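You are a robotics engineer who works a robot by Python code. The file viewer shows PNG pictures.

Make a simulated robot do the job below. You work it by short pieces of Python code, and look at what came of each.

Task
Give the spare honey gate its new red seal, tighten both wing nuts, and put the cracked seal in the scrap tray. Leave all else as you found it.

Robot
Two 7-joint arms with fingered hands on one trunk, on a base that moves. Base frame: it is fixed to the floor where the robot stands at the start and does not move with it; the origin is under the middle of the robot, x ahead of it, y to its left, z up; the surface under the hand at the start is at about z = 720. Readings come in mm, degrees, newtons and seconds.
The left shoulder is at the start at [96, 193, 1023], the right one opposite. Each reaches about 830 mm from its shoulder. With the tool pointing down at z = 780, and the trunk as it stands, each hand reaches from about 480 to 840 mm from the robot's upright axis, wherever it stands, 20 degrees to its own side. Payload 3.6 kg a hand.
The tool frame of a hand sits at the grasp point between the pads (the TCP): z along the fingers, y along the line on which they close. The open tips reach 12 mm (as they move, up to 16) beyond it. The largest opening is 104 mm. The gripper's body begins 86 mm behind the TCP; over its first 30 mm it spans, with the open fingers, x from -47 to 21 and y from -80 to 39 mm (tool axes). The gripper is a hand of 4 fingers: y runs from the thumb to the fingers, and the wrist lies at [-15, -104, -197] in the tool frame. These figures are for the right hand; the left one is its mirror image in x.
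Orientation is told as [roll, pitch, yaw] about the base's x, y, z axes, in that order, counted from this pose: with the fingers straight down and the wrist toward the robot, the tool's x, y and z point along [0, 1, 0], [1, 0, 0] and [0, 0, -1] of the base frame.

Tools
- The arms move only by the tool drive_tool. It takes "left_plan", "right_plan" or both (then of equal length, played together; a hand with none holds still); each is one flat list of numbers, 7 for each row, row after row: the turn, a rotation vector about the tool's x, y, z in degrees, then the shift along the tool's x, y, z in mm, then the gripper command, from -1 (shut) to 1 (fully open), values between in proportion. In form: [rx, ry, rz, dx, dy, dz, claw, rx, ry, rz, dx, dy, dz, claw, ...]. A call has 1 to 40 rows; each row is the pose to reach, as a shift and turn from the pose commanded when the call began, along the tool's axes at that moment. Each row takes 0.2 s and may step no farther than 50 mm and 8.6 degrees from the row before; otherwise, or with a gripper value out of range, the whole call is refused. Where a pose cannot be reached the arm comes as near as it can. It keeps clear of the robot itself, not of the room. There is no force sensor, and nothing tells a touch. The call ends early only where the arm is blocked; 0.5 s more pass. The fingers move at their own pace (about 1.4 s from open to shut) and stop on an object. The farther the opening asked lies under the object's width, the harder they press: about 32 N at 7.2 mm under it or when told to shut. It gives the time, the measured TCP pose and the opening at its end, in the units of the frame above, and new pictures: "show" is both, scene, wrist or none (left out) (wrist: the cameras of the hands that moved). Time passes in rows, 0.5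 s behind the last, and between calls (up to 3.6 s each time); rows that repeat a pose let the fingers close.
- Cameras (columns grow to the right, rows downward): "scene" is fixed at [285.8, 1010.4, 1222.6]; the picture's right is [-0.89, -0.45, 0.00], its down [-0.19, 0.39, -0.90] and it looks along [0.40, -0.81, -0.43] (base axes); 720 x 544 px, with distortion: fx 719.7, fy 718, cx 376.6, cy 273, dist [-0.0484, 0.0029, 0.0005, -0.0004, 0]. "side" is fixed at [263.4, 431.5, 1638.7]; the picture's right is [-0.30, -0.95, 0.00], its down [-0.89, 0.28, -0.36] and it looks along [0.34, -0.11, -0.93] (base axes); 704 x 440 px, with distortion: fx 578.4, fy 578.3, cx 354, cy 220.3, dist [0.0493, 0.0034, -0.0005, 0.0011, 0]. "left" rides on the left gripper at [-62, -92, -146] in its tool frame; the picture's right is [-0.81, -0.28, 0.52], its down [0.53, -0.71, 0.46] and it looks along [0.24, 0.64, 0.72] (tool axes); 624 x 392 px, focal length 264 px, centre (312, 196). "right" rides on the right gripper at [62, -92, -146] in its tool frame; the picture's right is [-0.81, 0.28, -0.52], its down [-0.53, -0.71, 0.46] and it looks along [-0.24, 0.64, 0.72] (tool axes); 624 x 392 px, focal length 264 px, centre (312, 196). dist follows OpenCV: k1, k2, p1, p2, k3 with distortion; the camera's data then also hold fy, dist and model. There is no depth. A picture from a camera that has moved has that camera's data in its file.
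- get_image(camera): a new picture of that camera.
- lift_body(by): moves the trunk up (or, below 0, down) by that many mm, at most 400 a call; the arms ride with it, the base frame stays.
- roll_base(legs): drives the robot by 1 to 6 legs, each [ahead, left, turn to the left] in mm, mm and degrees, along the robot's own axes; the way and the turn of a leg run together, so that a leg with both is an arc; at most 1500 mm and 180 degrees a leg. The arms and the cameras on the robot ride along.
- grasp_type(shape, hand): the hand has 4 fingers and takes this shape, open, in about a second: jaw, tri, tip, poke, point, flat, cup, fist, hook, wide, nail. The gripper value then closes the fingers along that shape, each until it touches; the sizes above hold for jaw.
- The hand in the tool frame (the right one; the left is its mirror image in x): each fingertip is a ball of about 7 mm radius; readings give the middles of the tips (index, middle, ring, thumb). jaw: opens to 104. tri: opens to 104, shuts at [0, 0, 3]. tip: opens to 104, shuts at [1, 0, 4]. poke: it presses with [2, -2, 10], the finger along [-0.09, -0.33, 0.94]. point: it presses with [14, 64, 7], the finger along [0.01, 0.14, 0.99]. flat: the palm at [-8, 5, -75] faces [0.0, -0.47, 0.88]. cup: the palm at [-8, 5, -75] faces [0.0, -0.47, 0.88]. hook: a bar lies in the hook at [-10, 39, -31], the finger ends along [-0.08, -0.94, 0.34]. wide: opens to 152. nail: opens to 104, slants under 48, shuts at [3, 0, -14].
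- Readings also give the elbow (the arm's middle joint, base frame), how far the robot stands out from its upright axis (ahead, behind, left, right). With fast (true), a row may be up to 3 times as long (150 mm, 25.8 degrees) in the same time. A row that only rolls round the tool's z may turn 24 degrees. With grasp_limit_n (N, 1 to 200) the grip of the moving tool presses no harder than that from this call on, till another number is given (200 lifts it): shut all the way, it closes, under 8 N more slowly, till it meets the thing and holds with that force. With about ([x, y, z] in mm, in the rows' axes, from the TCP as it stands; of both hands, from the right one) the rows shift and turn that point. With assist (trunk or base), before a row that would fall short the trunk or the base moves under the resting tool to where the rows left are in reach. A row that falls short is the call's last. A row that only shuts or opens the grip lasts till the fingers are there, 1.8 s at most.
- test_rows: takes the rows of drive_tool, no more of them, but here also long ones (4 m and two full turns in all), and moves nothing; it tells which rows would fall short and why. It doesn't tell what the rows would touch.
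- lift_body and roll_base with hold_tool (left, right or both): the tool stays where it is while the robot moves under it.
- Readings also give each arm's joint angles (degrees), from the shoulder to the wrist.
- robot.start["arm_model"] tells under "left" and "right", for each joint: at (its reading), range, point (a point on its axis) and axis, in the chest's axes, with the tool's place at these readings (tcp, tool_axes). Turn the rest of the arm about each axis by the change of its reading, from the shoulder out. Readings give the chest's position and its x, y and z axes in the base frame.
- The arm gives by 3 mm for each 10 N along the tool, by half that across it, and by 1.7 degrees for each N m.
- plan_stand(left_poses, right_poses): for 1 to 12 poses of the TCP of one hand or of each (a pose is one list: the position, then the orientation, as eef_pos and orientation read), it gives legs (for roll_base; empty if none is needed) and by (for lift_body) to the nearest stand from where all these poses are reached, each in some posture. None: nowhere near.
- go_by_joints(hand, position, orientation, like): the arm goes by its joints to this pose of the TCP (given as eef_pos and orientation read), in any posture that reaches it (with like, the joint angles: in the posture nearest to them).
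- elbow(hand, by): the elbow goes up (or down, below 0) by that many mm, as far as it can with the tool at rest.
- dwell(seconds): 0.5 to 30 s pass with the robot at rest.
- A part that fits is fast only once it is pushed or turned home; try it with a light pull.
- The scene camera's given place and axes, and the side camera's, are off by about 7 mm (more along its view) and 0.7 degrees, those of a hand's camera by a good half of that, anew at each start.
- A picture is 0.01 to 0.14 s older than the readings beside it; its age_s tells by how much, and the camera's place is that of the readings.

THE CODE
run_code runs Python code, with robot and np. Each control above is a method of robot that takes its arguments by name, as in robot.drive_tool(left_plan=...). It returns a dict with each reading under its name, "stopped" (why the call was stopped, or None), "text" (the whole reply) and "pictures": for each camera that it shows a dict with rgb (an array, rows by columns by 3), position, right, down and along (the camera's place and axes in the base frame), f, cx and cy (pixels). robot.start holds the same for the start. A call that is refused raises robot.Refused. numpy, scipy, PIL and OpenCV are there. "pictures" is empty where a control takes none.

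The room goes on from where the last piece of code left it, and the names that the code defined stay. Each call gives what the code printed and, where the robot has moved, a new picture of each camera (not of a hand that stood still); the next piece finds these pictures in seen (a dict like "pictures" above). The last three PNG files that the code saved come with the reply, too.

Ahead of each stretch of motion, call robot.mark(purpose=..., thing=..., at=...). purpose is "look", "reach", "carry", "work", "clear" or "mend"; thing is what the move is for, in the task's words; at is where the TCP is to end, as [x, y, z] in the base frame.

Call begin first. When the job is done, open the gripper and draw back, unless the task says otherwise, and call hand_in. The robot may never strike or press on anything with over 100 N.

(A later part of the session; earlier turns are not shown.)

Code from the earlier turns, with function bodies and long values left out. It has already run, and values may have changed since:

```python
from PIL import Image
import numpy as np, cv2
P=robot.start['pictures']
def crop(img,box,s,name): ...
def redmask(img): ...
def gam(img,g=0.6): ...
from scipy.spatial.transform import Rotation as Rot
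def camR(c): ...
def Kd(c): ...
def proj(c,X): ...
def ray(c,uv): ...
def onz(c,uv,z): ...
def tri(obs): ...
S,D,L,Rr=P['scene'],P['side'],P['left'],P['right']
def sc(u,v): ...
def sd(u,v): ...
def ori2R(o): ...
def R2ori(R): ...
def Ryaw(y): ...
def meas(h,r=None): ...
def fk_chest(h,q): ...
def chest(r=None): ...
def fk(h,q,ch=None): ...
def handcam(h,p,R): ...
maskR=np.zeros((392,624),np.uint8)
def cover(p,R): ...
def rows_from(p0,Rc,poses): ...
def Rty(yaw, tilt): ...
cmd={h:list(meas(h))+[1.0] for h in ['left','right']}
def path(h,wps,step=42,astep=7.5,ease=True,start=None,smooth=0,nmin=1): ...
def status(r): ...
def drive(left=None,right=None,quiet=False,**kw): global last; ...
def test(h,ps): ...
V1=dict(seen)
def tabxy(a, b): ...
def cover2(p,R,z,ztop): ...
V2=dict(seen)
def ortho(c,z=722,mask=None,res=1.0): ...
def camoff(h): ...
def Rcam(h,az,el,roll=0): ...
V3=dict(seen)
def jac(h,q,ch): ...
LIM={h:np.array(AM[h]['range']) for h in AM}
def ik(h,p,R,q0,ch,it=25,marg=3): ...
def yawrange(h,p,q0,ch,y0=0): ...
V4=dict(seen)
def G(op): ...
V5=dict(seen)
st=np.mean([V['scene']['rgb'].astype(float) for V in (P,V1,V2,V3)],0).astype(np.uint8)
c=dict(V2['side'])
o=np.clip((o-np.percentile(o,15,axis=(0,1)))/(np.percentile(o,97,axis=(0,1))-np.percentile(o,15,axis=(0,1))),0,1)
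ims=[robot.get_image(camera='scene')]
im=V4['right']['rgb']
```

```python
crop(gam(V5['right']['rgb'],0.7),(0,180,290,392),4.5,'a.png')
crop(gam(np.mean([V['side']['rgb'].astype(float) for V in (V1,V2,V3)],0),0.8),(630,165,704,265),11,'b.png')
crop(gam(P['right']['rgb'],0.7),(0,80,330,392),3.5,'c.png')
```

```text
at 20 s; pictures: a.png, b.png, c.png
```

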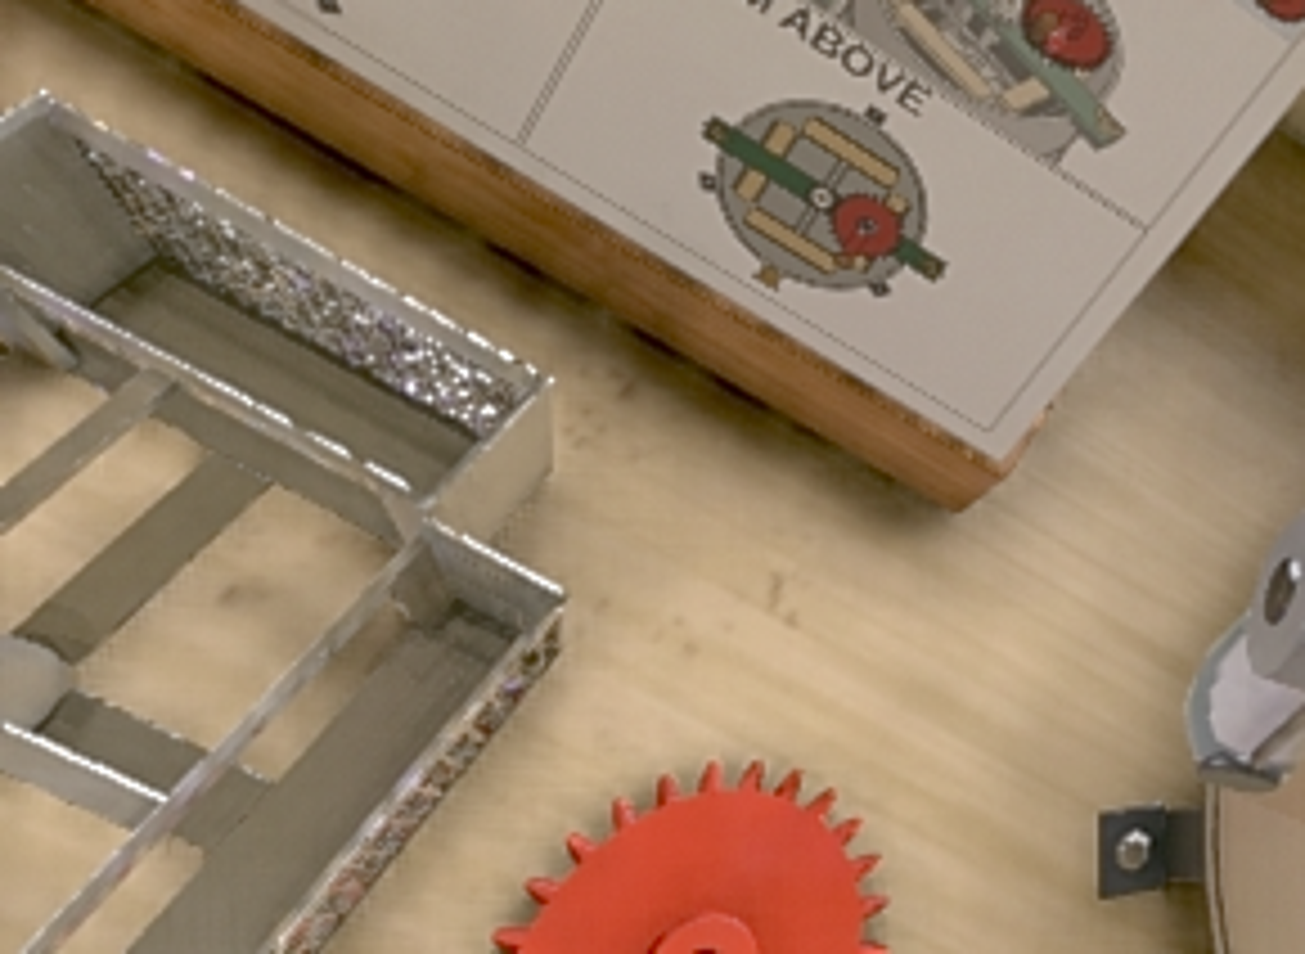

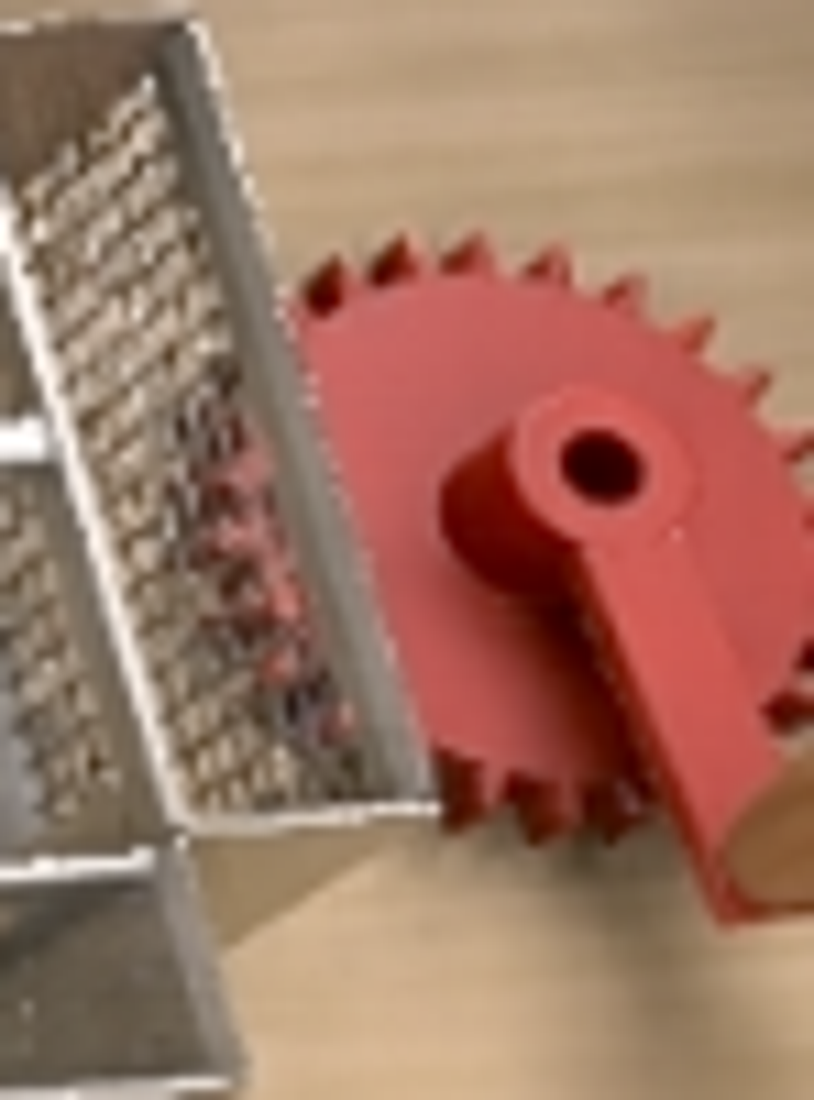

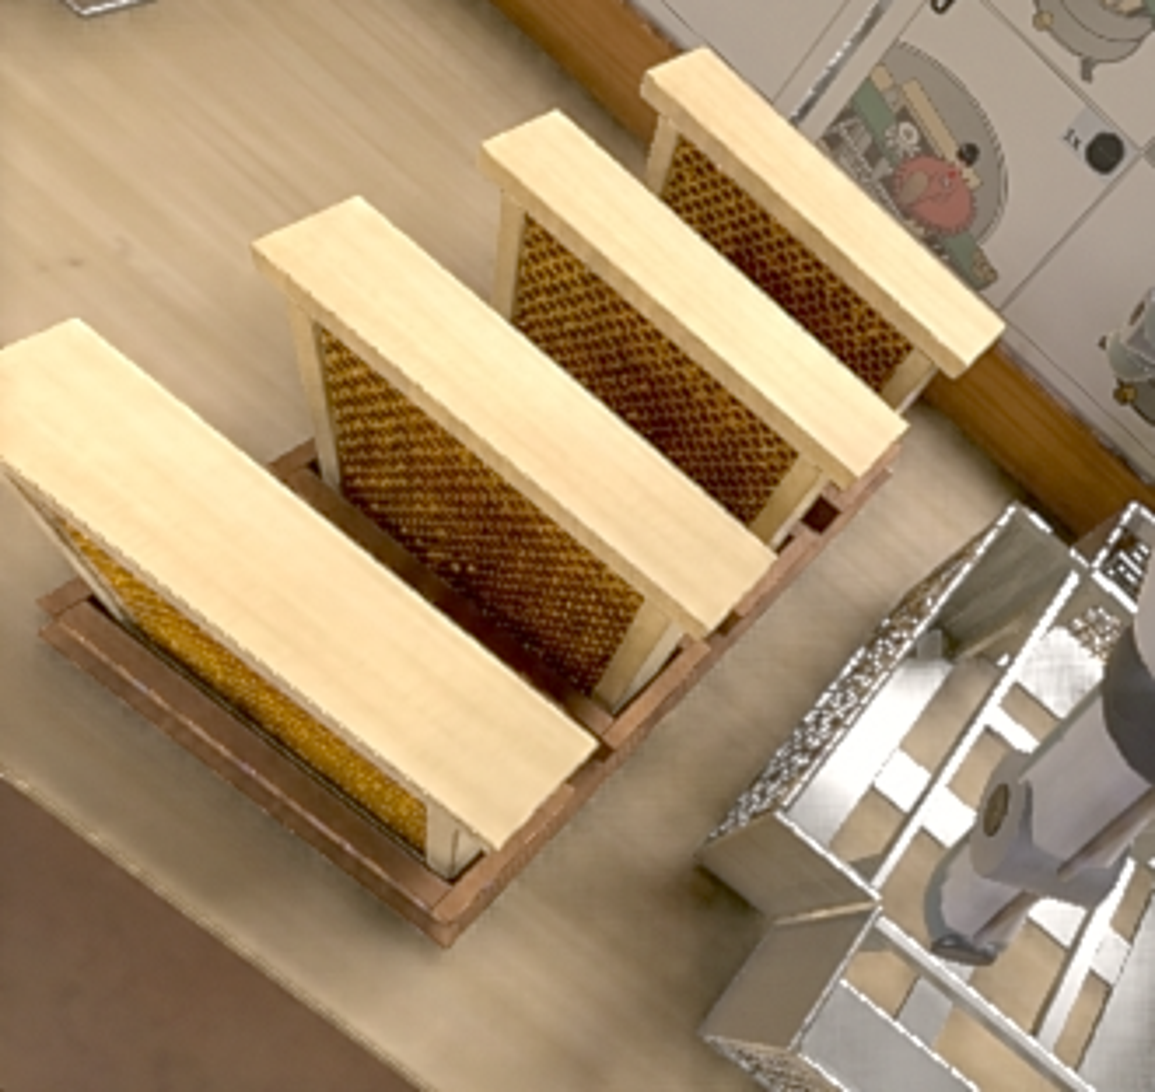

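```python
def a7(u,v): return (235+u/7-0.43,440+v/7-0.43)
print('rim far right',tri([(S,a7(603,190)),(D,sd(395,548))]))
print('rim front right',tri([(S,a7(1048,447)),(D,sd(403,803))]))
print('rim far left',tri([(S,a7(88,583)),(D,sd(85,575))]))
print('floor far right',tri([(S,a7(610,305)),(D,sd(388,578))]))
print('block bottom FL',tri([(S,a7(482,192)),(D,sd(424,477))]))
print('bracket',tri([(S,a7(238,175)),(D,sd(358,398))]))
print('bench corner',tri([(S,(117,462)),(D,(164.5,188.5))]))
```

```text
rim far right (array([563.9, 550.5, 753.6]), [array([11.9,  5. ]), array([-4. , -6.7])])
rim front right (array([486.7, 566.2, 752.7]), [array([14.5,  5.8]), array([-4.2, -8.1])])
rim far left (array([583. , 644.4, 756.3]), [array([12.2,  5.2]), array([-4.1, -6.1])])
floor far right (array([559.6, 556.7, 739.8]), [array([12.1,  5. ]), array([-4. , -6.7])])
block bottom FL (array([591.2, 539. , 733.5]), [array([11.8,  5. ]), array([-4.1, -6.6])])
bracket (array([623.3, 553.4, 735.2]), [array([11.5,  4.9]), array([-4.2, -6.4])])
bench corner (array([758.2, 621.9, 737.5]), [array([12.2,  5.3]), array([-5.2, -6. ])])
at 20 s; pictures: none, as the robot has not moved
```

```python
def redmap(img):
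    f=cv2.GaussianBlur(img.astype(np.float32),(0,0),0.8)+6
    s=((f[...,0]-f[...,1])-1.3*(f[...,1]-f[...,2]))/f[...,0]
    g=gam(img,0.6).astype(float).mean(2)*0.6
    out=np.dstack([g,g,g]); w=np.clip((s-0.12)/0.2,0,1)
    out[...,0]=g*(1-w)+255*w; out[...,1]*=1-w; out[...,2]*=1-w
    return out.astype(np.uint8)
def grid(ims,nc=2):
    H=max(i.shape[0] for i in ims);W=max(i.shape[1] for i in ims)
    out=np.zeros((H*((len(ims)+nc-1)//nc),W*nc,3),np.uint8)
    for k,i in enumerate(ims): out[(k//nc)*H:(k//nc)*H+i.shape[0],(k%nc)*W:(k%nc)*W+i.shape[1]]=i
    return out
Image.fromarray(grid([redmap(x['rgb']) for x in (V3['scene'],V3['side'],V2['scene'],P['side'])])).save('a.png')
Image.fromarray(grid([redmap(x['rgb']) for x in (P['left'],P['right'],V2['left'],V1['right'],V5['right'],V3['right'])])).save('b.png')
Image.fromarray(grid([redmap(x['rgb']) for x in (V3['left'],V4['left'],V4['right'])])).save('c.png')
```

```text
at 20 s; pictures: a.png, b.png, c.png
```

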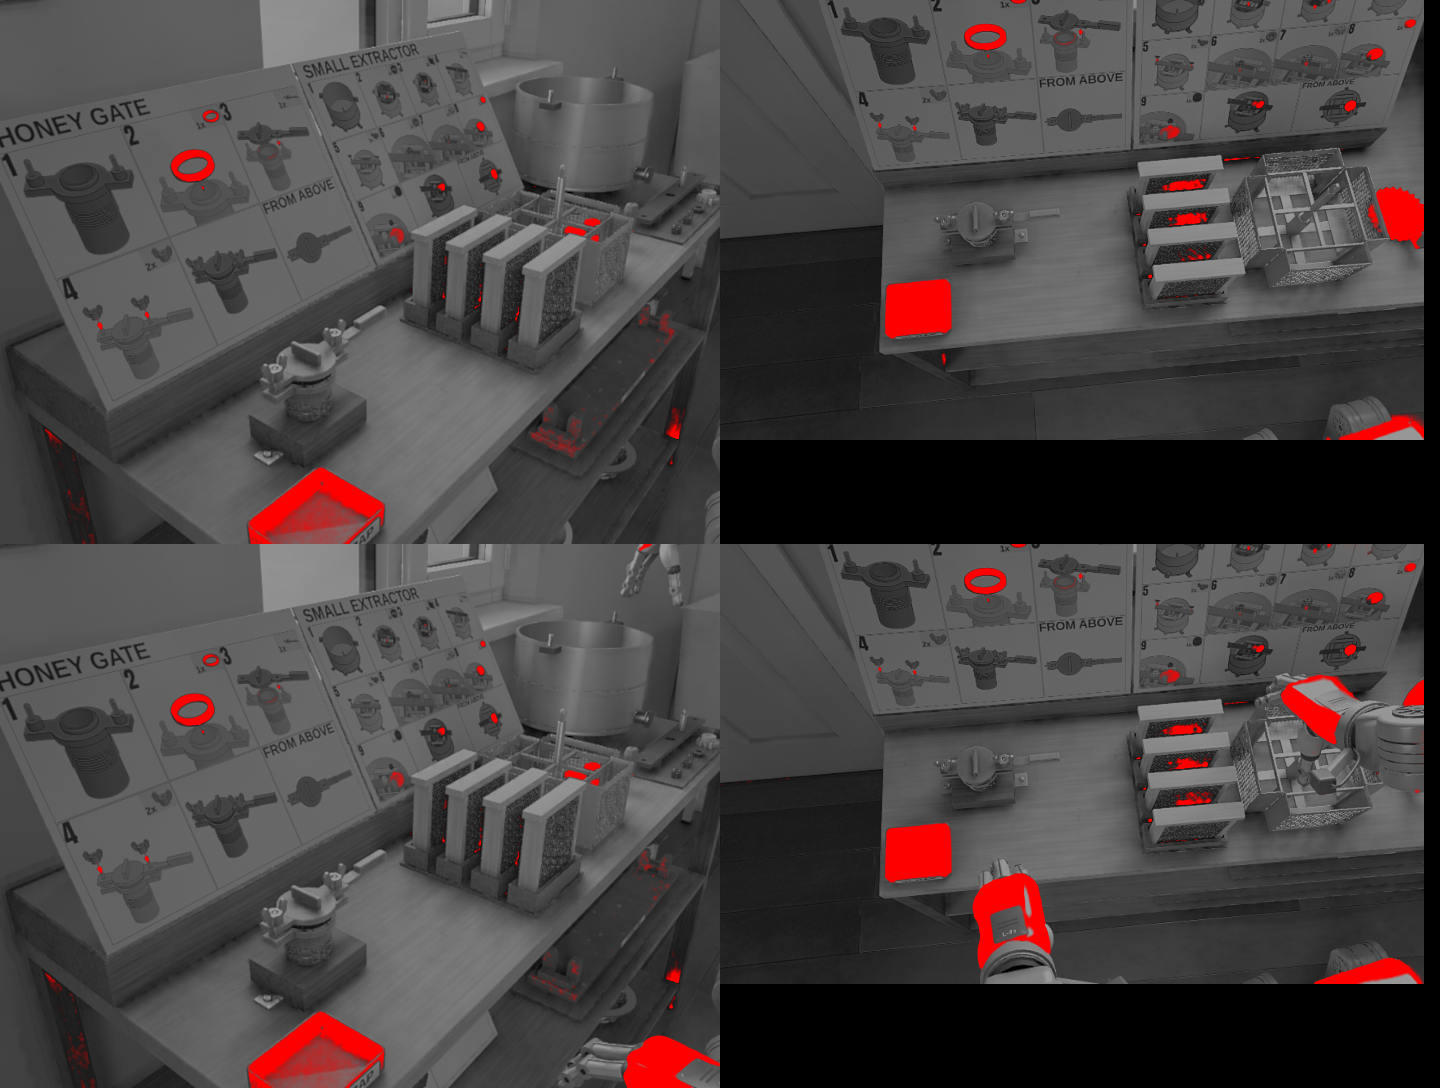

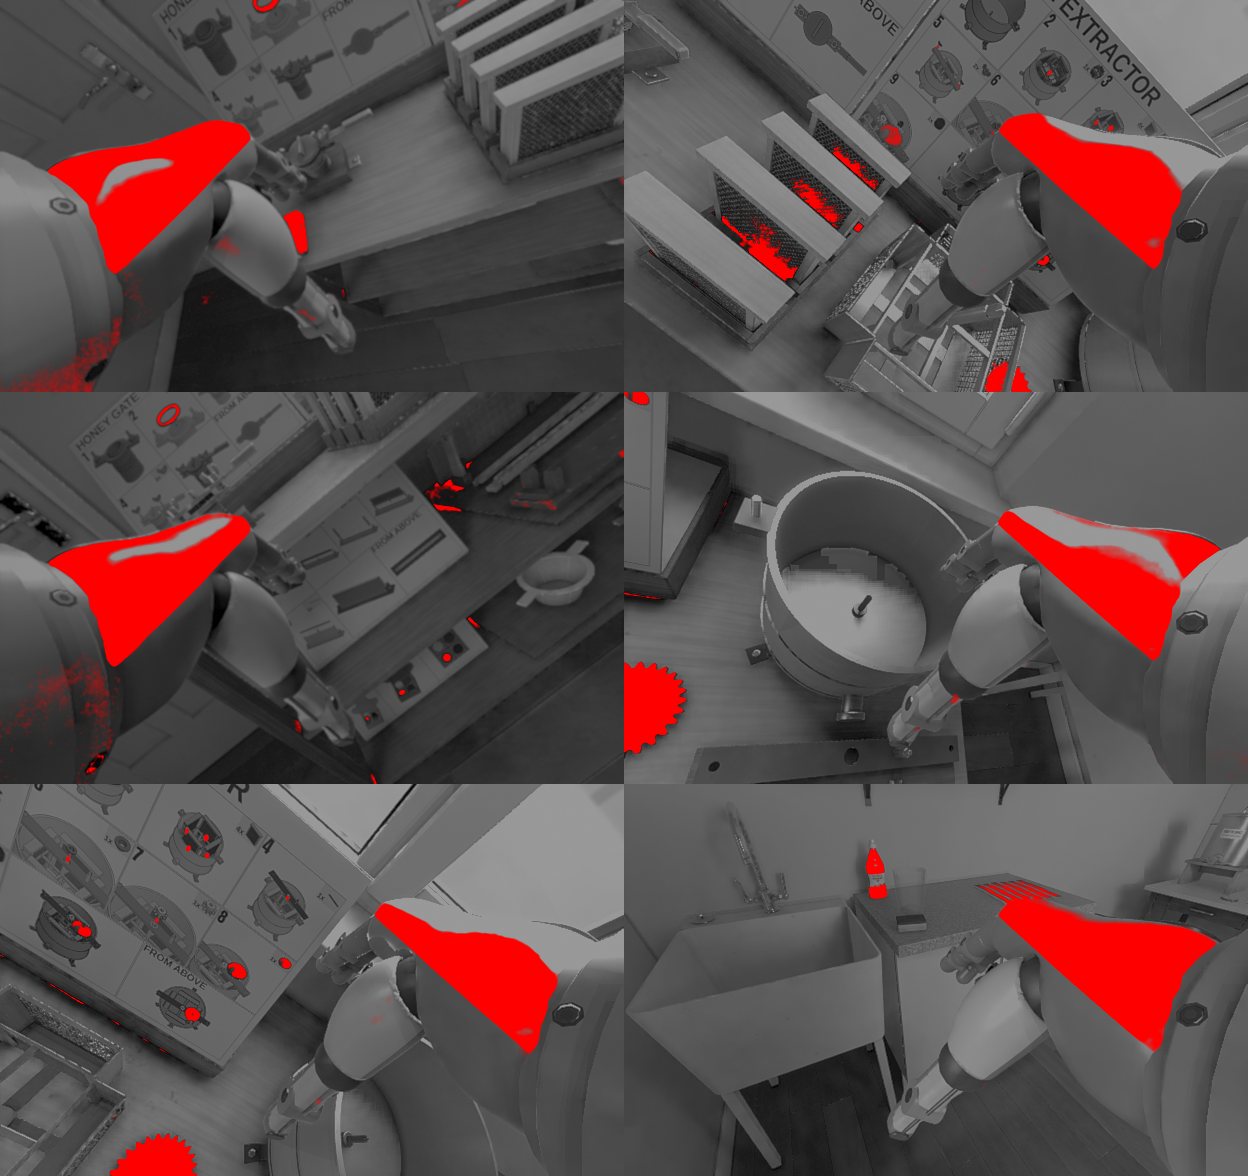

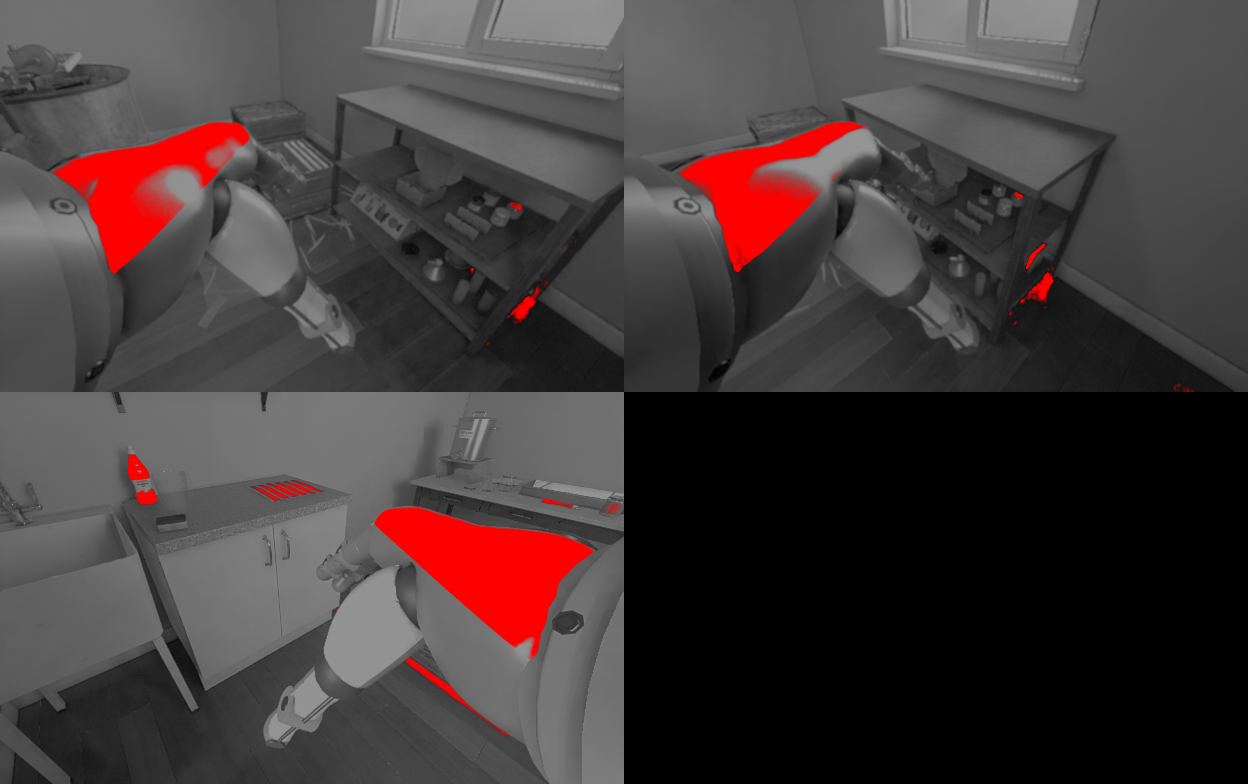

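```python
robot.mark(purpose='reach',thing='wing nut',at=[588,622,1010])
r=robot.lift_body(by=120); last=r
print(r['text'])
for h in cmd: cmd[h][:2]=meas(h)
```

```text
time_s: 21.7
left_eef_pos: [590.8, 621.1, 1008.4]
left_orientation: [0.1, 0.2, 15.2]
left_opening: 44.0
left_shape: tri
left_fingertips: [[-7.9, 29.2, 4.1], [8.9, 29.1, 3.8], [24.7, -6.8, -55.3], [-0.2, -29.8, 2.7]]
left_joint angles: [93.5, -2.0, 50.8, 116.3, -37.9, -115.0, -49.1]
left_elbow: [446.2, 398.0, 1011.2]
right_eef_pos: [560.3, -217.1, 1139.5]
right_orientation: [0.0, -0.2, -8.0]
right_opening: 103.8
right_shape: jaw
right_fingertips: [[6.0, 58.0, 3.3], [-10.7, 59.3, 4.2], [-28.7, 58.7, 0.0], [0.4, -58.4, 2.2]]
right_joint angles: [-3.9, 129.1, 38.3, 75.3, -63.4, 58.1, -172.6]
right_elbow: [171.2, -182.6, 1296.5]
trunk travel left (down, up): [-369.0, 167.0]
robot x, y, heading: [51.8, 275.3, -12.2]
stands out: [680.0, 268.0, 508.0, 498.0]
chest position: [106.7, 263.2, 1146.0]
chest axes: [[0.8427, -0.1812, -0.507], [0.2102, 0.9777, 0.0], [0.4956, -0.1065, 0.862]]
at 22 s; pictures: scene, right, left, side
```

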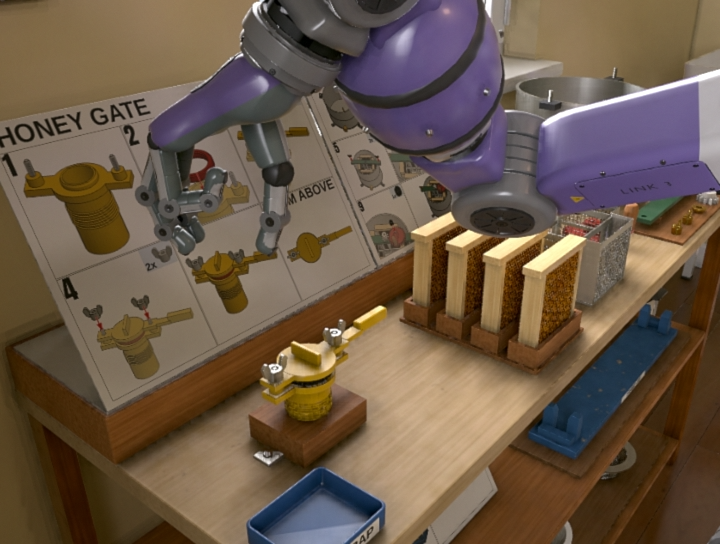

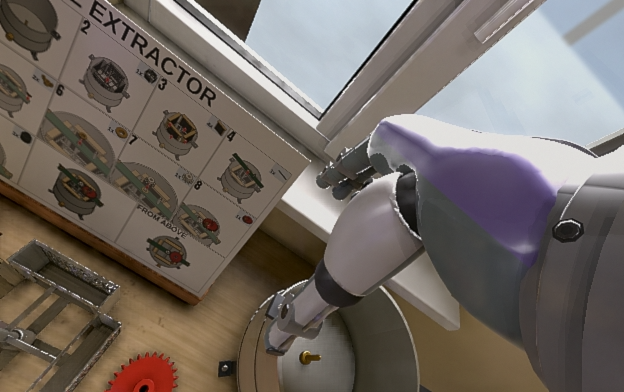

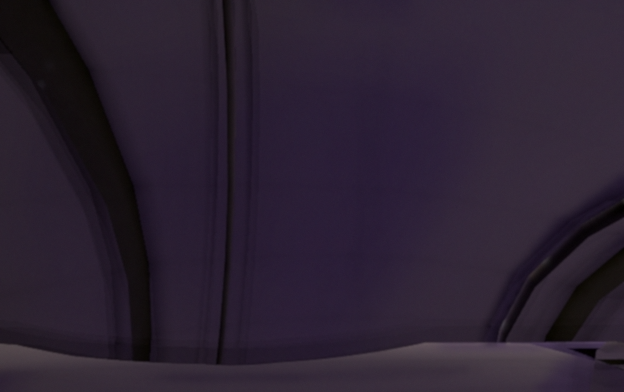

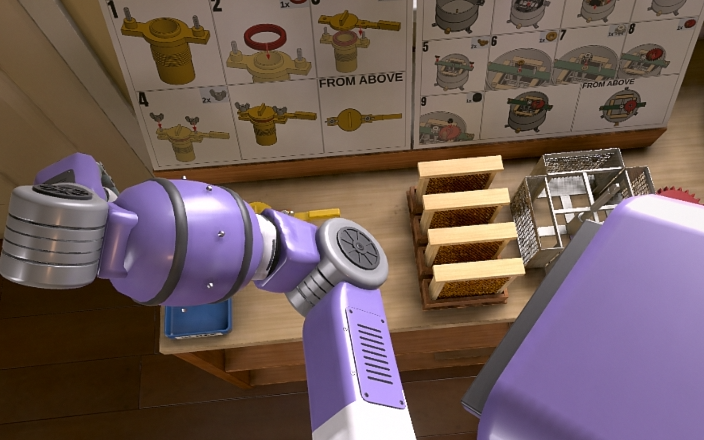

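```python
V6=dict(seen)
ch=chest(last)
def ik_plain(h,p,R,q0,ch,it=60,marg=1):
    q=np.array(q0,float); lo,hi=LIM[h][:,0]+marg,LIM[h][:,1]-marg
    for k in range(it):
        pp,RR,J=jac(h,q,ch); e=np.r_[p-pp,200*Rot.from_matrix(R@RR.T).as_rotvec()]
        if np.linalg.norm(e)<0.05: break
        dq=J.T@np.linalg.solve(J@J.T+30*np.eye(6),e); dq*=min(1,0.4/max(1e-9,np.abs(dq).max()))
        q=np.clip(q+np.degrees(dq),lo,hi)
    return q,np.linalg.norm(e)
def camclear(h,q,ch):
    p,R,pts=fk(h,q,ch); c=p+R@camoff(h)[0]; a,b=pts[3],pts[5]
    t=np.clip((c-a)@(b-a)/((b-a)@(b-a)),0,1); return np.linalg.norm(a+t*(b-a)-c)
def postures(h,p,R,ch,n=60):
    rng=np.random.default_rng(0); out=[]
    for i in range(n):
        q,e=ik_plain(h,np.array(p,float),R,rng.uniform(LIM[h][:,0],LIM[h][:,1]),ch)
        if e<0.2 and all(np.abs(q-o).max()>14 for o in out): out.append(q)
    out.sort(key=lambda q:fk(h,q,ch)[2][3][1])
    for q in out: print(q.round(),'elbow',fk(h,q,ch)[2][3].round(),'cam',camclear(h,q,ch).round())
    return out
for yw in (10,-100,80):
    print(yw); postures('left',[610,570,880] if yw==10 else [620,520,820],Ryaw(yw),ch)
```

```text
10
[ 93. -22.  73. 117. 144.  89. 119.] elbow [ 410.  303. 1006.] cam 60.0
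[ 92. -21.  71. 117. -36. -90. -60.] elbow [ 408.  305. 1000.] cam 60.0
[ 72. -11.  50. 117. 159. 101. 141.] elbow [372. 366. 916.] cam 64.0
[ 155.   -3.  139.  117.  -51.  -38. -115.] elbow [ 427.  395. 1297.] cam 94.0
[  63.   -2.   41.  117.  -11. -105.  -27.] elbow [350. 414. 886.] cam 72.0
[  51.   17.   26.  117.    9. -105.   -1.] elbow [310. 521. 868.] cam 88.0
[  -4.  146.  -17.  117. -161.   18.  -38.] elbow [ 365.  590. 1330.] cam 94.0
[ -3. 144. -16. 117.  24. -19. 136.] elbow [ 362.  599. 1327.] cam 94.0
[ 43.  36.  16. 117.  26. -98.  20.] elbow [282. 616. 899.] cam 94.0
[  38.   53.    7.  117. -143.   89. -144.] elbow [269. 681. 954.] cam 94.0
[  38.   71.   -5.  117. -135.   76. -130.] elbow [ 267.  726. 1034.] cam 94.0
[ -0. 105.  10. 117.  53. -49.  76.] elbow [ 294.  726. 1196.] cam 94.0
[ 162.   83. -146.  117.   52.  -57.   69.] elbow [ 283.  737. 1153.] cam 94.0
[ 162.   83. -146.  117. -128.   56. -111.] elbow [ 283.  737. 1153.] cam 94.0
[-26.  96.  43. 117.  52. -58.  68.] elbow [ 282.  738. 1146.] cam 94.0
[ -27.   96.   44.  117. -128.   58. -112.] elbow [ 282.  738. 1145.] cam 94.0
[-65.  94.  84. 117.  51. -61.  65.] elbow [ 278.  740. 1128.] cam 94.0
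[ 67.  84. -45. 117.  50. -64.  62.] elbow [ 275.  740. 1108.] cam 94.0
[ 85.  86. -65. 117.  51. -63.  63.] elbow [ 276.  740. 1117.] cam 94.0
[  80.   85.  -59.  117. -129.   63. -117.] elbow [ 276.  740. 1115.] cam 94.0
-100
[ 109.   -1.   95.   67.  -65. -114. -153.] elbow [ 467.  405. 1069.] cam 85.0
[113.  -1. 102.  67. 108. 110.  25.] elbow [ 471.  407. 1089.] cam 87.0
[ 127.    5.  126.   67.  -96.  -94. -156.] elbow [ 477.  434. 1152.] cam 91.0
[135.  14. 144.  67.  65.  81.  27.] elbow [ 471.  475. 1190.] cam 92.0
[ 136.   15.  146.   67. -118.  -79. -152.] elbow [ 470.  482. 1194.] cam 92.0
[-36. 146.  -5.  67.  26.  64.  44.] elbow [ 444.  568. 1210.] cam 91.0
[  67.   34.    4.   67. -115.  114.   90.] elbow [374. 584. 948.] cam 34.0
[  67.   36.    2.   67.   68. -112.  -89.] elbow [373. 591. 951.] cam 34.0
[-38. 134.  15.  67.   2.  61.  58.] elbow [ 423.  615. 1193.] cam 89.0
[ 136.   54. -145.   67.  161.  -63. -111.] elbow [ 405.  645. 1165.] cam 85.0
[ 72.  52. -27.  67. -87.  95.  94.] elbow [ 365.  646. 1000.] cam 47.0
[ 135.   55. -144.   67.  -20.   63.   70.] elbow [ 404.  647. 1163.] cam 84.0
[ 76.  55. -37.  67. 100. -91. -87.] elbow [ 366.  656. 1017.] cam 52.0
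[-57. 119.  61.  67. -37.  67.  79.] elbow [ 390.  665. 1130.] cam 79.0
[ -57.  119.   61.   67.  142.  -68. -101.] elbow [ 390.  665. 1129.] cam 78.0
[ 96.  62. -74.  67. -60.  78.  89.] elbow [ 373.  672. 1072.] cam 67.0
[104.  63. -88.  67. 126. -74. -94.] elbow [ 378.  672. 1090.] cam 71.0
80
[141. -21. 145.  97.   8.  23. -92.] elbow [ 423.  293. 1219.] cam 94.0
[ 69. -22.  36.  97. -70. -89.  45.] elbow [340. 307. 918.] cam 94.0
[  65.  -17.   30.   97.  116.   95. -132.] elbow [337. 331. 902.] cam 94.0
[  59.   -1.   12.   97.  -47. -110.   58.] elbow [335. 412. 876.] cam 94.0
[  59.   -1.   12.   97.  134.  111. -121.] elbow [335. 414. 875.] cam 94.0
[-34. 146.  24.  97.  85. -70. 149.] elbow [ 443.  556. 1228.] cam 94.0
[ -38.  140.   33.   97. -100.   77.  -32.] elbow [ 439.  582. 1206.] cam 94.0
[ 140.   43. -142.   97.   77.  -80.  147.] elbow [ 436.  592. 1194.] cam 94.0
[ 139.   44. -140.   97. -104.   82.  -34.] elbow [ 435.  596. 1189.] cam 94.0
[ 127.   51. -121.   97.   67.  -92.  143.] elbow [ 424.  622. 1145.] cam 94.0
[-56. 128.  63.  97.  65. -95. 142.] elbow [ 422.  626. 1136.] cam 94.0
[ 115.   54. -105.   97.   60. -100.  139.] elbow [ 415.  633. 1110.] cam 94.0
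[ 114.   54. -103.   97. -121.  100.  -41.] elbow [ 414.  634. 1107.] cam 94.0
at 22 s; pictures: none, as the robot has not moved
```

```python
def ab(p): 
    d=np.array(p[:2])-[479,679]; return np.array([d@[-0.216,-0.976],d@[0.976,-0.216],p[2]])
q0=np.array(last['left_joint angles'])
for tp,ty in [([590,600,900],10),([585,590,890],0)]:
    q1,e=ik_plain('left',np.array(tp,float),Ryaw(ty),[67,80,-45,117,50,-64,62],ch); print(q1,e)
    for t in np.linspace(0,1,9):
        p,R,pts=fk('left',q0+(q1-q0)*t,ch); print(ab(p),R2ori(R),'elbow',ab(pts[3]),'wrist',ab(pts[5]))
    c=handcam('left',np.array(tp,float),Ryaw(ty)); print(proj(c,[[629,525,822],[611,439,822],[593,358,820]]))
```

```text
[ 64.6  94.3 -44.2 119.   56.  -57.6  60.9] 0.00054564161603425
[  31.9  121.1 1008.5] [ 0.   0.1 15. ] elbow [ 280.2   29.3 1010.5] wrist [  66.8   21.9 1205.9]
[ -29.7  133.8 1092.4] [  7.4 -17.8  22.3] elbow [ 219.5   15.2 1000.7] wrist [  70.2    8.6 1248.6]
[ -45.9  153.4 1173. ] [ 13.6 -33.9  20.8] elbow [162.6  -8.8 997.7] wrist [  88.1    7.6 1276.9]
[ -22.8  185.  1223.1] [ 21.3 -44.2  10.8] elbow [ 111.1  -40.7 1002.4] wrist [ 111.9   17.9 1285.8]
[  20.4  221.6 1223.2] [ 28.  -46.1  -2.8] elbow [  66.4  -78.5 1015.5] wrist [ 132.7   34.9 1273.4]
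[  60.6  247.  1170.8] [ 27.2 -40.5 -10.9] elbow [  30.  -119.9 1037.3] wrist [ 142.9   51.4 1241.4]
[  80.9  243.3 1081.6] [ 19.1 -29.9 -10.6] elbow [   3.  -162.7 1067.5] wrist [ 137.6   59.3 1195.3]
[ 76.5 201.4 982.7] [  8.5 -15.8  -3.3] elbow [ -13.6 -204.7 1105.6] wrist [ 115.4   51.4 1143.9]
[ 53.1 125.4 900. ] [-0. -0. 10.] elbow [ -19.  -243.8 1150.2] wrist [  79.2   23.1 1097.2]
[[422.4 205.1]
 [548.6 179.3]
 [728.5 145.9]]
[ 62.8  96.  -45.4 118.7  59.4 -49.1  51.1] 0.0011939010262814167
[  31.9  121.1 1008.5] [ 0.   0.1 15. ] elbow [ 280.2   29.3 1010.5] wrist [  66.8   21.9 1205.9]
[ -33.5  134.4 1094.9] [  9.2 -18.7  21.2] elbow [218.5  14.5 999.8] wrist [  70.2    8.9 1248.3]
[ -49.5  155.8 1178.9] [ 17.8 -35.2  17.4] elbow [160.7 -10.6 996.3] wrist [  88.2    8.7 1275.8]
[ -22.7  190.2 1230. ] [ 28.7 -45.1   3.8] elbow [ 108.5  -43.8 1001. ] wrist [ 112.1   20.  1283.3]
[  25.5  229.6 1227. ] [ 37.2 -45.6 -12.5] elbow [  63.6  -82.7 1014.8] wrist [ 132.5   37.8 1268.7]
[  69.6  255.3 1168.3] [ 35.5 -39.  -21.4] elbow [  27.3 -125.  1037.8] wrist [ 141.6   54.1 1234.1]
[  91.7  248.7 1072.9] [ 25.1 -28.4 -20.9] elbow [   0.7 -168.3 1069.7] wrist [ 134.5   60.5 1185.8]
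[ 87.7 202.1 971.1] [ 11.6 -15.1 -13.4] elbow [ -14.9 -210.1 1109.8] wrist [ 110.2   49.7 1133.1]
[ 64.  122.7 890. ] [-0. -0.  0.] elbow [ -18.8 -248.3 1156.8] wrist [  71.9   17.4 1087.2]
[[393.5 194.4]
 [500.1 152.6]
 [636.4 102.2]]
at 22 s; pictures: none, as the robot has not moved
```

```python
robot.mark(purpose='reach',thing='wing nut',at=[590,585,890])
try:
    r=robot.go_by_joints(hand='left',position=[590,585,890],orientation=[0,0,0],like=[63,82,-42,118,57,-62,52]); last=r
    cmd['left'][:2]=[np.array([590,585,890.]),Ryaw(0)]
    status(r); print(r['left_elbow'])
except robot.Refused as e: print('refused',e)
```

```text
left [589.8 584.2 892. ] [-0.1  0.2  0. ] open 44.0 err [-0.2 -0.8  2. ] [-0.1  0.2  0. ] q [60.6, 94.3, -42.1, 118.0, 59.4, -50.7, 50.7]
right [ 561.  -216.2 1141.4] [ 0.  -0.1 -8. ] open 103.8 err [0.7 0.9 1.9] [ 0.   0.1 -0. ] q [-3.9, 129.3, 38.4, 74.9, -63.2, 58.4, -172.8]
t 25.2 stopped None chest [106.7, 263.2, 1145.7] base [51.8, 275.3, -12.2]
[246.8, 747.8, 1150.1]
at 25 s; pictures: scene, left, side
```

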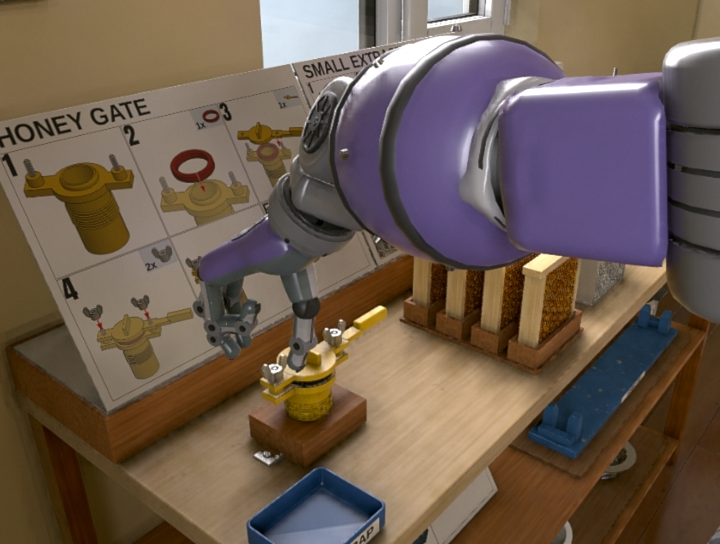

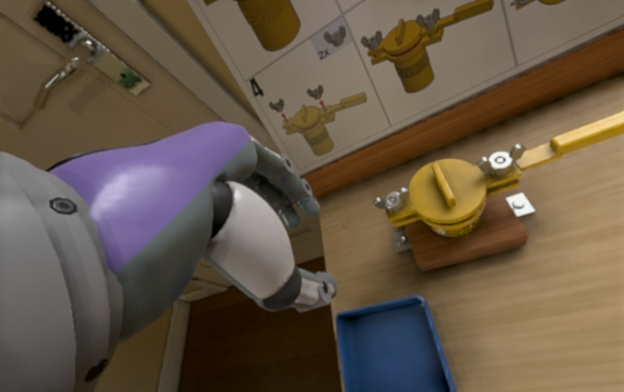

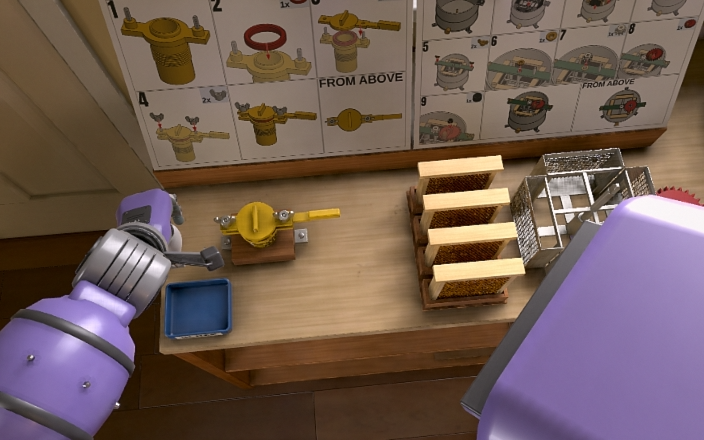

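```python
V7=dict(seen)
Rl=Rcam('right',17,-19); cp=np.array([440,150,1100.]); tp=cp-Rl@camoff('right')[0]
c=handcam('right',tp,Rl); print(tp,ab(tp),R2ori(Rl),proj(c,[[660,475,722],[908,535,1200],[908,535,1350],[860,300,1250]]))
pr=path('right',[([570,0,1100],Rcam('right',-5,-32),1),(tp,Rl,1)],smooth=2,astep=8)
print(len(pr),test('right',pr))
q=np.array(last['right_joint angles'])
for p,R,g in pr: q,e=ik('right',p,R,q,ch)
print(q,e,[ab(x) for x in fk('right',q,ch)[2][3:]])
```

```text
[ 595.6  196.3 1007.6] [ 445.9  218.1 1007.6] [ 41.3 -27.8  -1.2] [[154.1 361.2]
 [189.2  49. ]
 [175.8 -50.5]
 [297.4  -7.2]]
12 every row is in reach
[ -63.   133.9   87.6  118.6 -161.    30.4  -70.6] 22.83797468539752 [array([ 881.6,  -17. , 1120.4]), array([ 802.2,   37.6, 1113.1]), array([ 615.2,   94.5, 1102.4]), array([ 577.9,  132.5, 1088.7])]
at 25 s; pictures: scene, side
```

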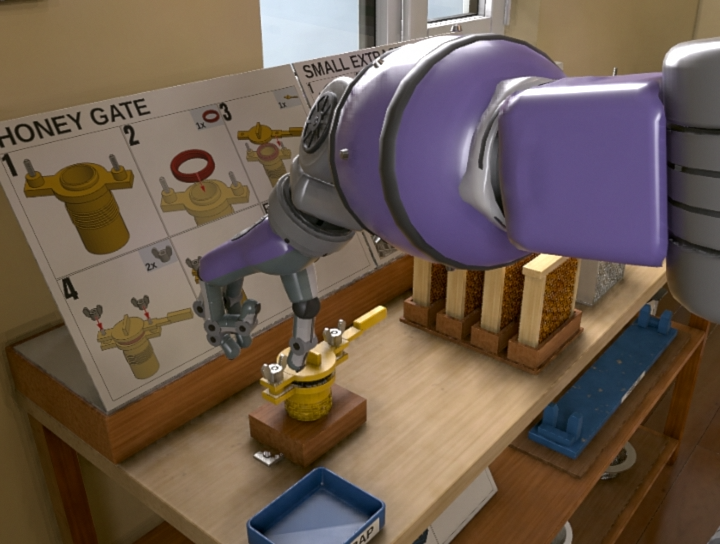

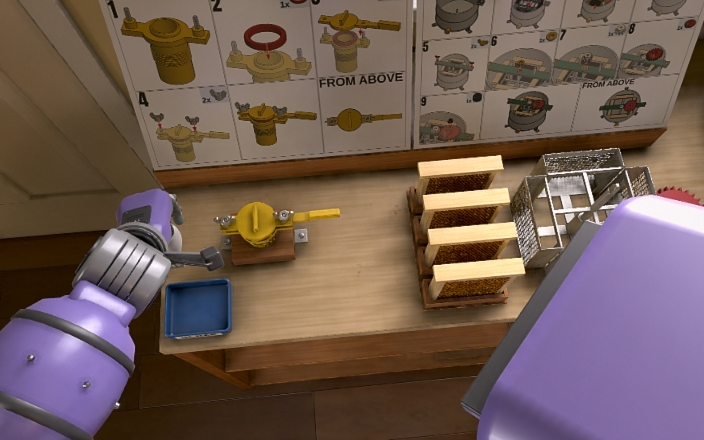

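```python
Rl=Rcam('right',20,-16); cp=np.array([440,150,1120.]); tp=cp-Rl@camoff('right')[0]
c=handcam('right',tp,Rl); print(tp,R2ori(Rl),proj(c,[[660,475,722],[908,535,1200],[908,535,1350]]))
o1=postures('right',tp,Rl,ch)
print('rib'); postures('right',[620,482,825],Ryaw(78),ch,40)
print('handle'); postures('right',[597,375,820],Ryaw(-12),ch,40)
```

```text
[ 597.3  206.  1036.2] [ 42.4 -30.7   1.2] [[165.8 383.4]
 [211.1  78.7]
 [202.5  -9.5]]
[-65. 134.  89. 118.  16. -27. 108.] elbow [ 273. -177. 1113.] cam 94.0
[114.  46. -90. 118.  17. -27. 107.] elbow [ 273. -177. 1111.] cam 94.0
[ 113.   46.  -88.  118. -162.   27.  -75.] elbow [ 273. -176. 1107.] cam 94.0
[ 104.   45.  -77.  118. -154.   30.  -89.] elbow [ 269. -172. 1072.] cam 94.0
[103.  45. -76. 118.  27. -31.  90.] elbow [ 269. -172. 1070.] cam 94.0
[ 129.   44. -107.  118.    0.  -26.  132.] elbow [ 279. -172. 1164.] cam 94.0
[-46. 137.  67. 118.  -6. -26. 141.] elbow [ 281. -168. 1181.] cam 94.0
[-38. 141.  57. 118. 163.  27. -22.] elbow [ 284. -155. 1216.] cam 94.0
[ 142.   39. -123.  118.  163.   27.  -22.] elbow [ 284. -155. 1216.] cam 94.0
[ 146.   37. -129.  118.  -22.  -29.  167.] elbow [ 287. -146. 1234.] cam 94.0
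[-33. 144.  50. 118. -24. -29. 169.] elbow [ 287. -143. 1238.] cam 94.0
[ 157.   28. -143.  118.  -34.  -35. -171.] elbow [ 293. -108. 1284.] cam 94.0
[ 158.   27. -145.  118.  145.   36.   11.] elbow [ 294. -102. 1290.] cam 94.0
[  72.   27.  -36.  118. -138.   50. -132.] elbow [258. -97. 938.] cam 94.0
[ 64.  15. -23. 118.  42. -60.  34.] elbow [257. -35. 898.] cam 94.0
[  58.  -13.   -3.  118. -146.   80. -171.] elbow [260. 106. 879.] cam 94.0
[ 58. -22.   3. 118.  30. -85.   1.] elbow [263. 151. 891.] cam 92.0
rib
handle
[  89.  -16.  -75.   69. -163.   90. -105.] elbow [354. 129. 990.] cam 94.0
[ 87. -16. -73.  69.  14. -91.  73.] elbow [350. 132. 984.] cam 94.0
[ 120.  -18. -114.   69. -121.   70.  -79.] elbow [ 390.  132. 1123.] cam 94.0
[ 125.  -21. -120.   69.   65.  -66.  103.] elbow [ 388.  142. 1142.] cam 94.0
at 25 s; pictures: none, as the robot has not moved
```

```python
pr=path('right',[([570,0,1110],Rcam('right',-3,-31),1),(tp,Rl,1)],smooth=2,astep=8)
t=test('right',pr); print(len(pr),t)
if 'every' in t:
    robot.mark(purpose='look',thing='new red seal',at=[float(x) for x in tp])
    r=drive(right=pr)
```

```text
12 every row is in reach
left [589.7 584.3 891.7] [ 0.   0.2 -0.1] open 44.0 err [-0.3 -0.7  1.7] [ 0.   0.2 -0.1] q [60.4, 94.1, -42.3, 117.9, 59.1, -50.5, 50.7]
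right [ 598.9  208.9 1036. ] [ 42.2 -30.5   0.7] open 103.8 err [ 1.6  2.9 -0.2] [-0.2  0.2 -0.6] q [-64.9, 135.0, 89.0, 117.6, -165.0, 27.9, -70.9]
t 28.1 stopped None chest [106.7, 263.6, 1148.9] base [51.8, 275.3, -12.2]
at 28 s; pictures: scene, right, side
```

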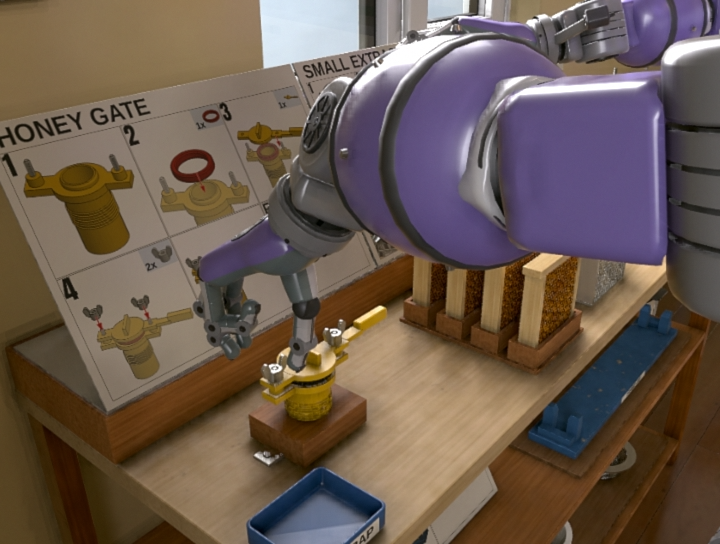

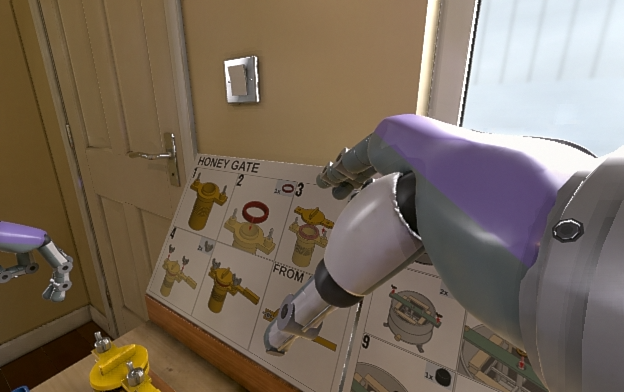

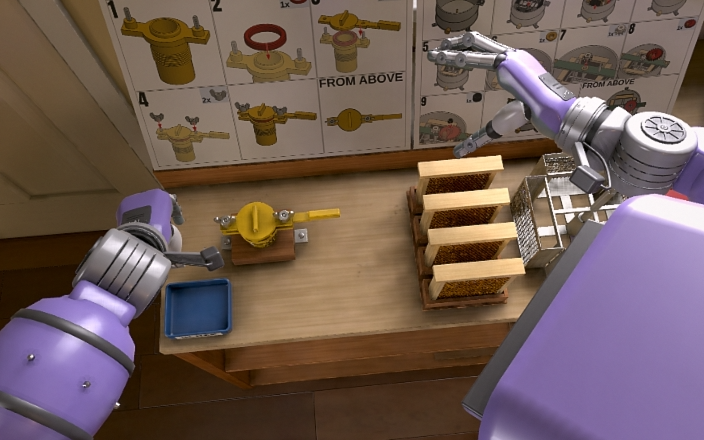

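```python
V8=dict(seen)
def vis(c,z,ztop,mask,A,B):
    a,b=np.meshgrid(A,B); xy=np.array([479,679.])+a[...,None]*np.array([-0.216,-0.976])+b[...,None]*np.array([0.976,-0.216])
    X=np.dstack([xy,np.full(a.shape,z)]).reshape(-1,3); uv=proj(c,X)
    ok=((X-c['position'])@c['along']>0)&(uv[:,0]>3)&(uv[:,0]<620)&(uv[:,1]>3)&(uv[:,1]<389)
    ok[ok]&=mask[uv[ok,1].astype(int),uv[ok,0].astype(int)]==0
    ca=ab(c['position']); zz=ca[2]+(z-ca[2])*(15-ca[1])/(b.ravel()-ca[1])
    return (ok&(zz<ztop)).reshape(a.shape)
A=np.arange(550,1281,50);B=np.arange(430,20,-50)
res=[]
for x in (-50,50,130):
 for y in (-100,-200,-300):
  for z in (520,580,650):
   for az in (-20,-35,-50,-65):
    for el in (-25,-35):
      Rl=Rcam('right',az,el); tp=np.array([x,y,z])-Rl@camoff('right')[0]
      if ab(tp)[1]>-110: continue
      w=tp+Rl@np.array([-15,-104,-197.]); d=np.linalg.norm(w-fk('right',last['right_joint angles'],ch)[2][1])
      c=handcam('right',tp,Rl)
      res.append((vis(c,425,690,maskR,A,B).mean()+vis(c,175,400,maskR,A,B).mean(),x,y,z,az,el,d))
res.sort(reverse=True)
for lim in (585,700):
    print([tuple(np.round(r_,2)) for r_ in res if r_[-1]<lim][:5])
```

```text
[(np.float64(1.54), np.float64(-50.0), np.float64(-100.0), np.float64(650.0), np.float64(-35.0), np.float64(-35.0), np.float64(582.62)), (np.float64(1.47), np.float64(-50.0), np.float64(-100.0), np.float64(650.0), np.float64(-50.0), np.float64(-35.0), np.float64(578.6)), (np.float64(1.33), np.float64(-50.0), np.float64(-100.0), np.float64(650.0), np.float64(-50.0), np.float64(-25.0), np.float64(583.64)), (np.float64(1.27), np.float64(-50.0), np.float64(-100.0), np.float64(650.0), np.float64(-20.0), np.float64(-35.0), np.float64(584.4)), (np.float64(1.19), np.float64(50.0), np.float64(-100.0), np.float64(650.0), np.float64(-35.0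), np.float64(-35.0), np.float64(554.33))]
[(np.float64(1.79), np.float64(-50.0), np.float64(-100.0), np.float64(580.0), np.float64(-35.0), np.float64(-35.0), np.float64(643.21)), (np.float64(1.77), np.float64(-50.0), np.float64(-100.0), np.float64(520.0), np.float64(-35.0), np.float64(-35.0), np.float64(696.55)), (np.float64(1.7), np.float64(-50.0), np.float64(-100.0), np.float64(580.0), np.float64(-35.0), np.float64(-25.0), np.float64(648.19)), (np.float64(1.69), np.float64(-50.0), np.float64(-200.0), np.float64(580.0), np.float64(-35.0), np.float64(-35.0), np.float64(684.25)), (np.float64(1.67), np.float64(-50.0), np.float64(-200.0), np.float64(580.0), np.float64(-20.0), np.float64(-35.0), np.float64(688.44))]
at 28 s; pictures: none, as the robot has not moved
```

```python
Rl=Rcam('right',-35,-34); tp=np.array([-40,-110,665])-Rl@camoff('right')[0]; print(tp,ab(tp),R2ori(Rl))
c=handcam('right',tp,Rl)
for z,zt in [(425,690),(175,400)]: print('\n'.join(''.join('#' if v else '.' for v in row) for row in vis(c,z,zt,maskR,A,B)),'\n')
pr=path('right',[([450,-50,1000],Rcam('right',0,-28),1),([250,-190,830],Rcam('right',-20,-32),1),(tp,Rl,1)],smooth=2,astep=8)
print(len(pr),test('right',pr))
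o1=postures('right',tp,Rl,ch,40)
```

```text
[  68.2 -187.2  533.7] [ 934.2 -213.8  533.7] [ 36.5 -13.5 -51.5]
###############
###############
###############
###############
###############
.#############.
.############..
.###########...
..########..... 

...............
...............
...............
#############..
#############..
#############..
############...
###########....
##########..... 

24 right hand would fall short: row 13, 14, 15, 16, 17, 18, 19, 20, 21, 22, 23, 24 (row 13: joint 7 at its end (1 is at the shoulder); short by 14.0 mm and 1.0 degrees; another posture of the arm reaches the last pose; with assist the robot looks for a place from which the rows are in reach)
[  20.   51. -104.   49.  104.   82.   47.] elbow [ -11. -138.  923.] cam 84.0
[  0.  49. -60.  49.  75.  68.  47.] elbow [ -60. -123.  936.] cam 88.0
[ -12.   39.  -19.   49. -141.  -56. -124.] elbow [-100.  -81.  932.] cam 89.0
[ -13.   31.   -1.   49. -163.  -52. -115.] elbow [-111.  -53.  923.] cam 89.0
[  35.   16.  146.   49.   25. -100.  -97.] elbow [ 62. -30. 840.] cam 52.0
[  35.   16.  146.   49. -155.  100.   83.] elbow [ 62. -30. 840.] cam 52.0
[-12.  23.  19.  49. -11.  52.  77.] elbow [-111.  -18.  907.] cam 87.0
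[-10.  18.  30.  49. 154. -53. -97.] elbow [-105.   -1.  896.] cam 85.0
[ -9.  17.  33.  49. -30.  54.  85.] elbow [-103.    3.  893.] cam 84.0
[ 23.   7. 112.  49.  61. -89. -85.] elbow [ 21.  20. 833.] cam 55.0
[ -4.  11.  49.  49. 129. -59. -88.] elbow [-85.  23. 876.] cam 80.0
[ -3.  11.  50.  49. -52.  60.  93.] elbow [-84.  24. 875.] cam 79.0
[  16.    5.   95.   49. -101.   81.   98.] elbow [ -8.  34. 838.] cam 62.0
[ 13.   5.  89.  49.  84. -78. -82.] elbow [-18.  37. 841.] cam 64.0
at 28 s; pictures: scene, side
```

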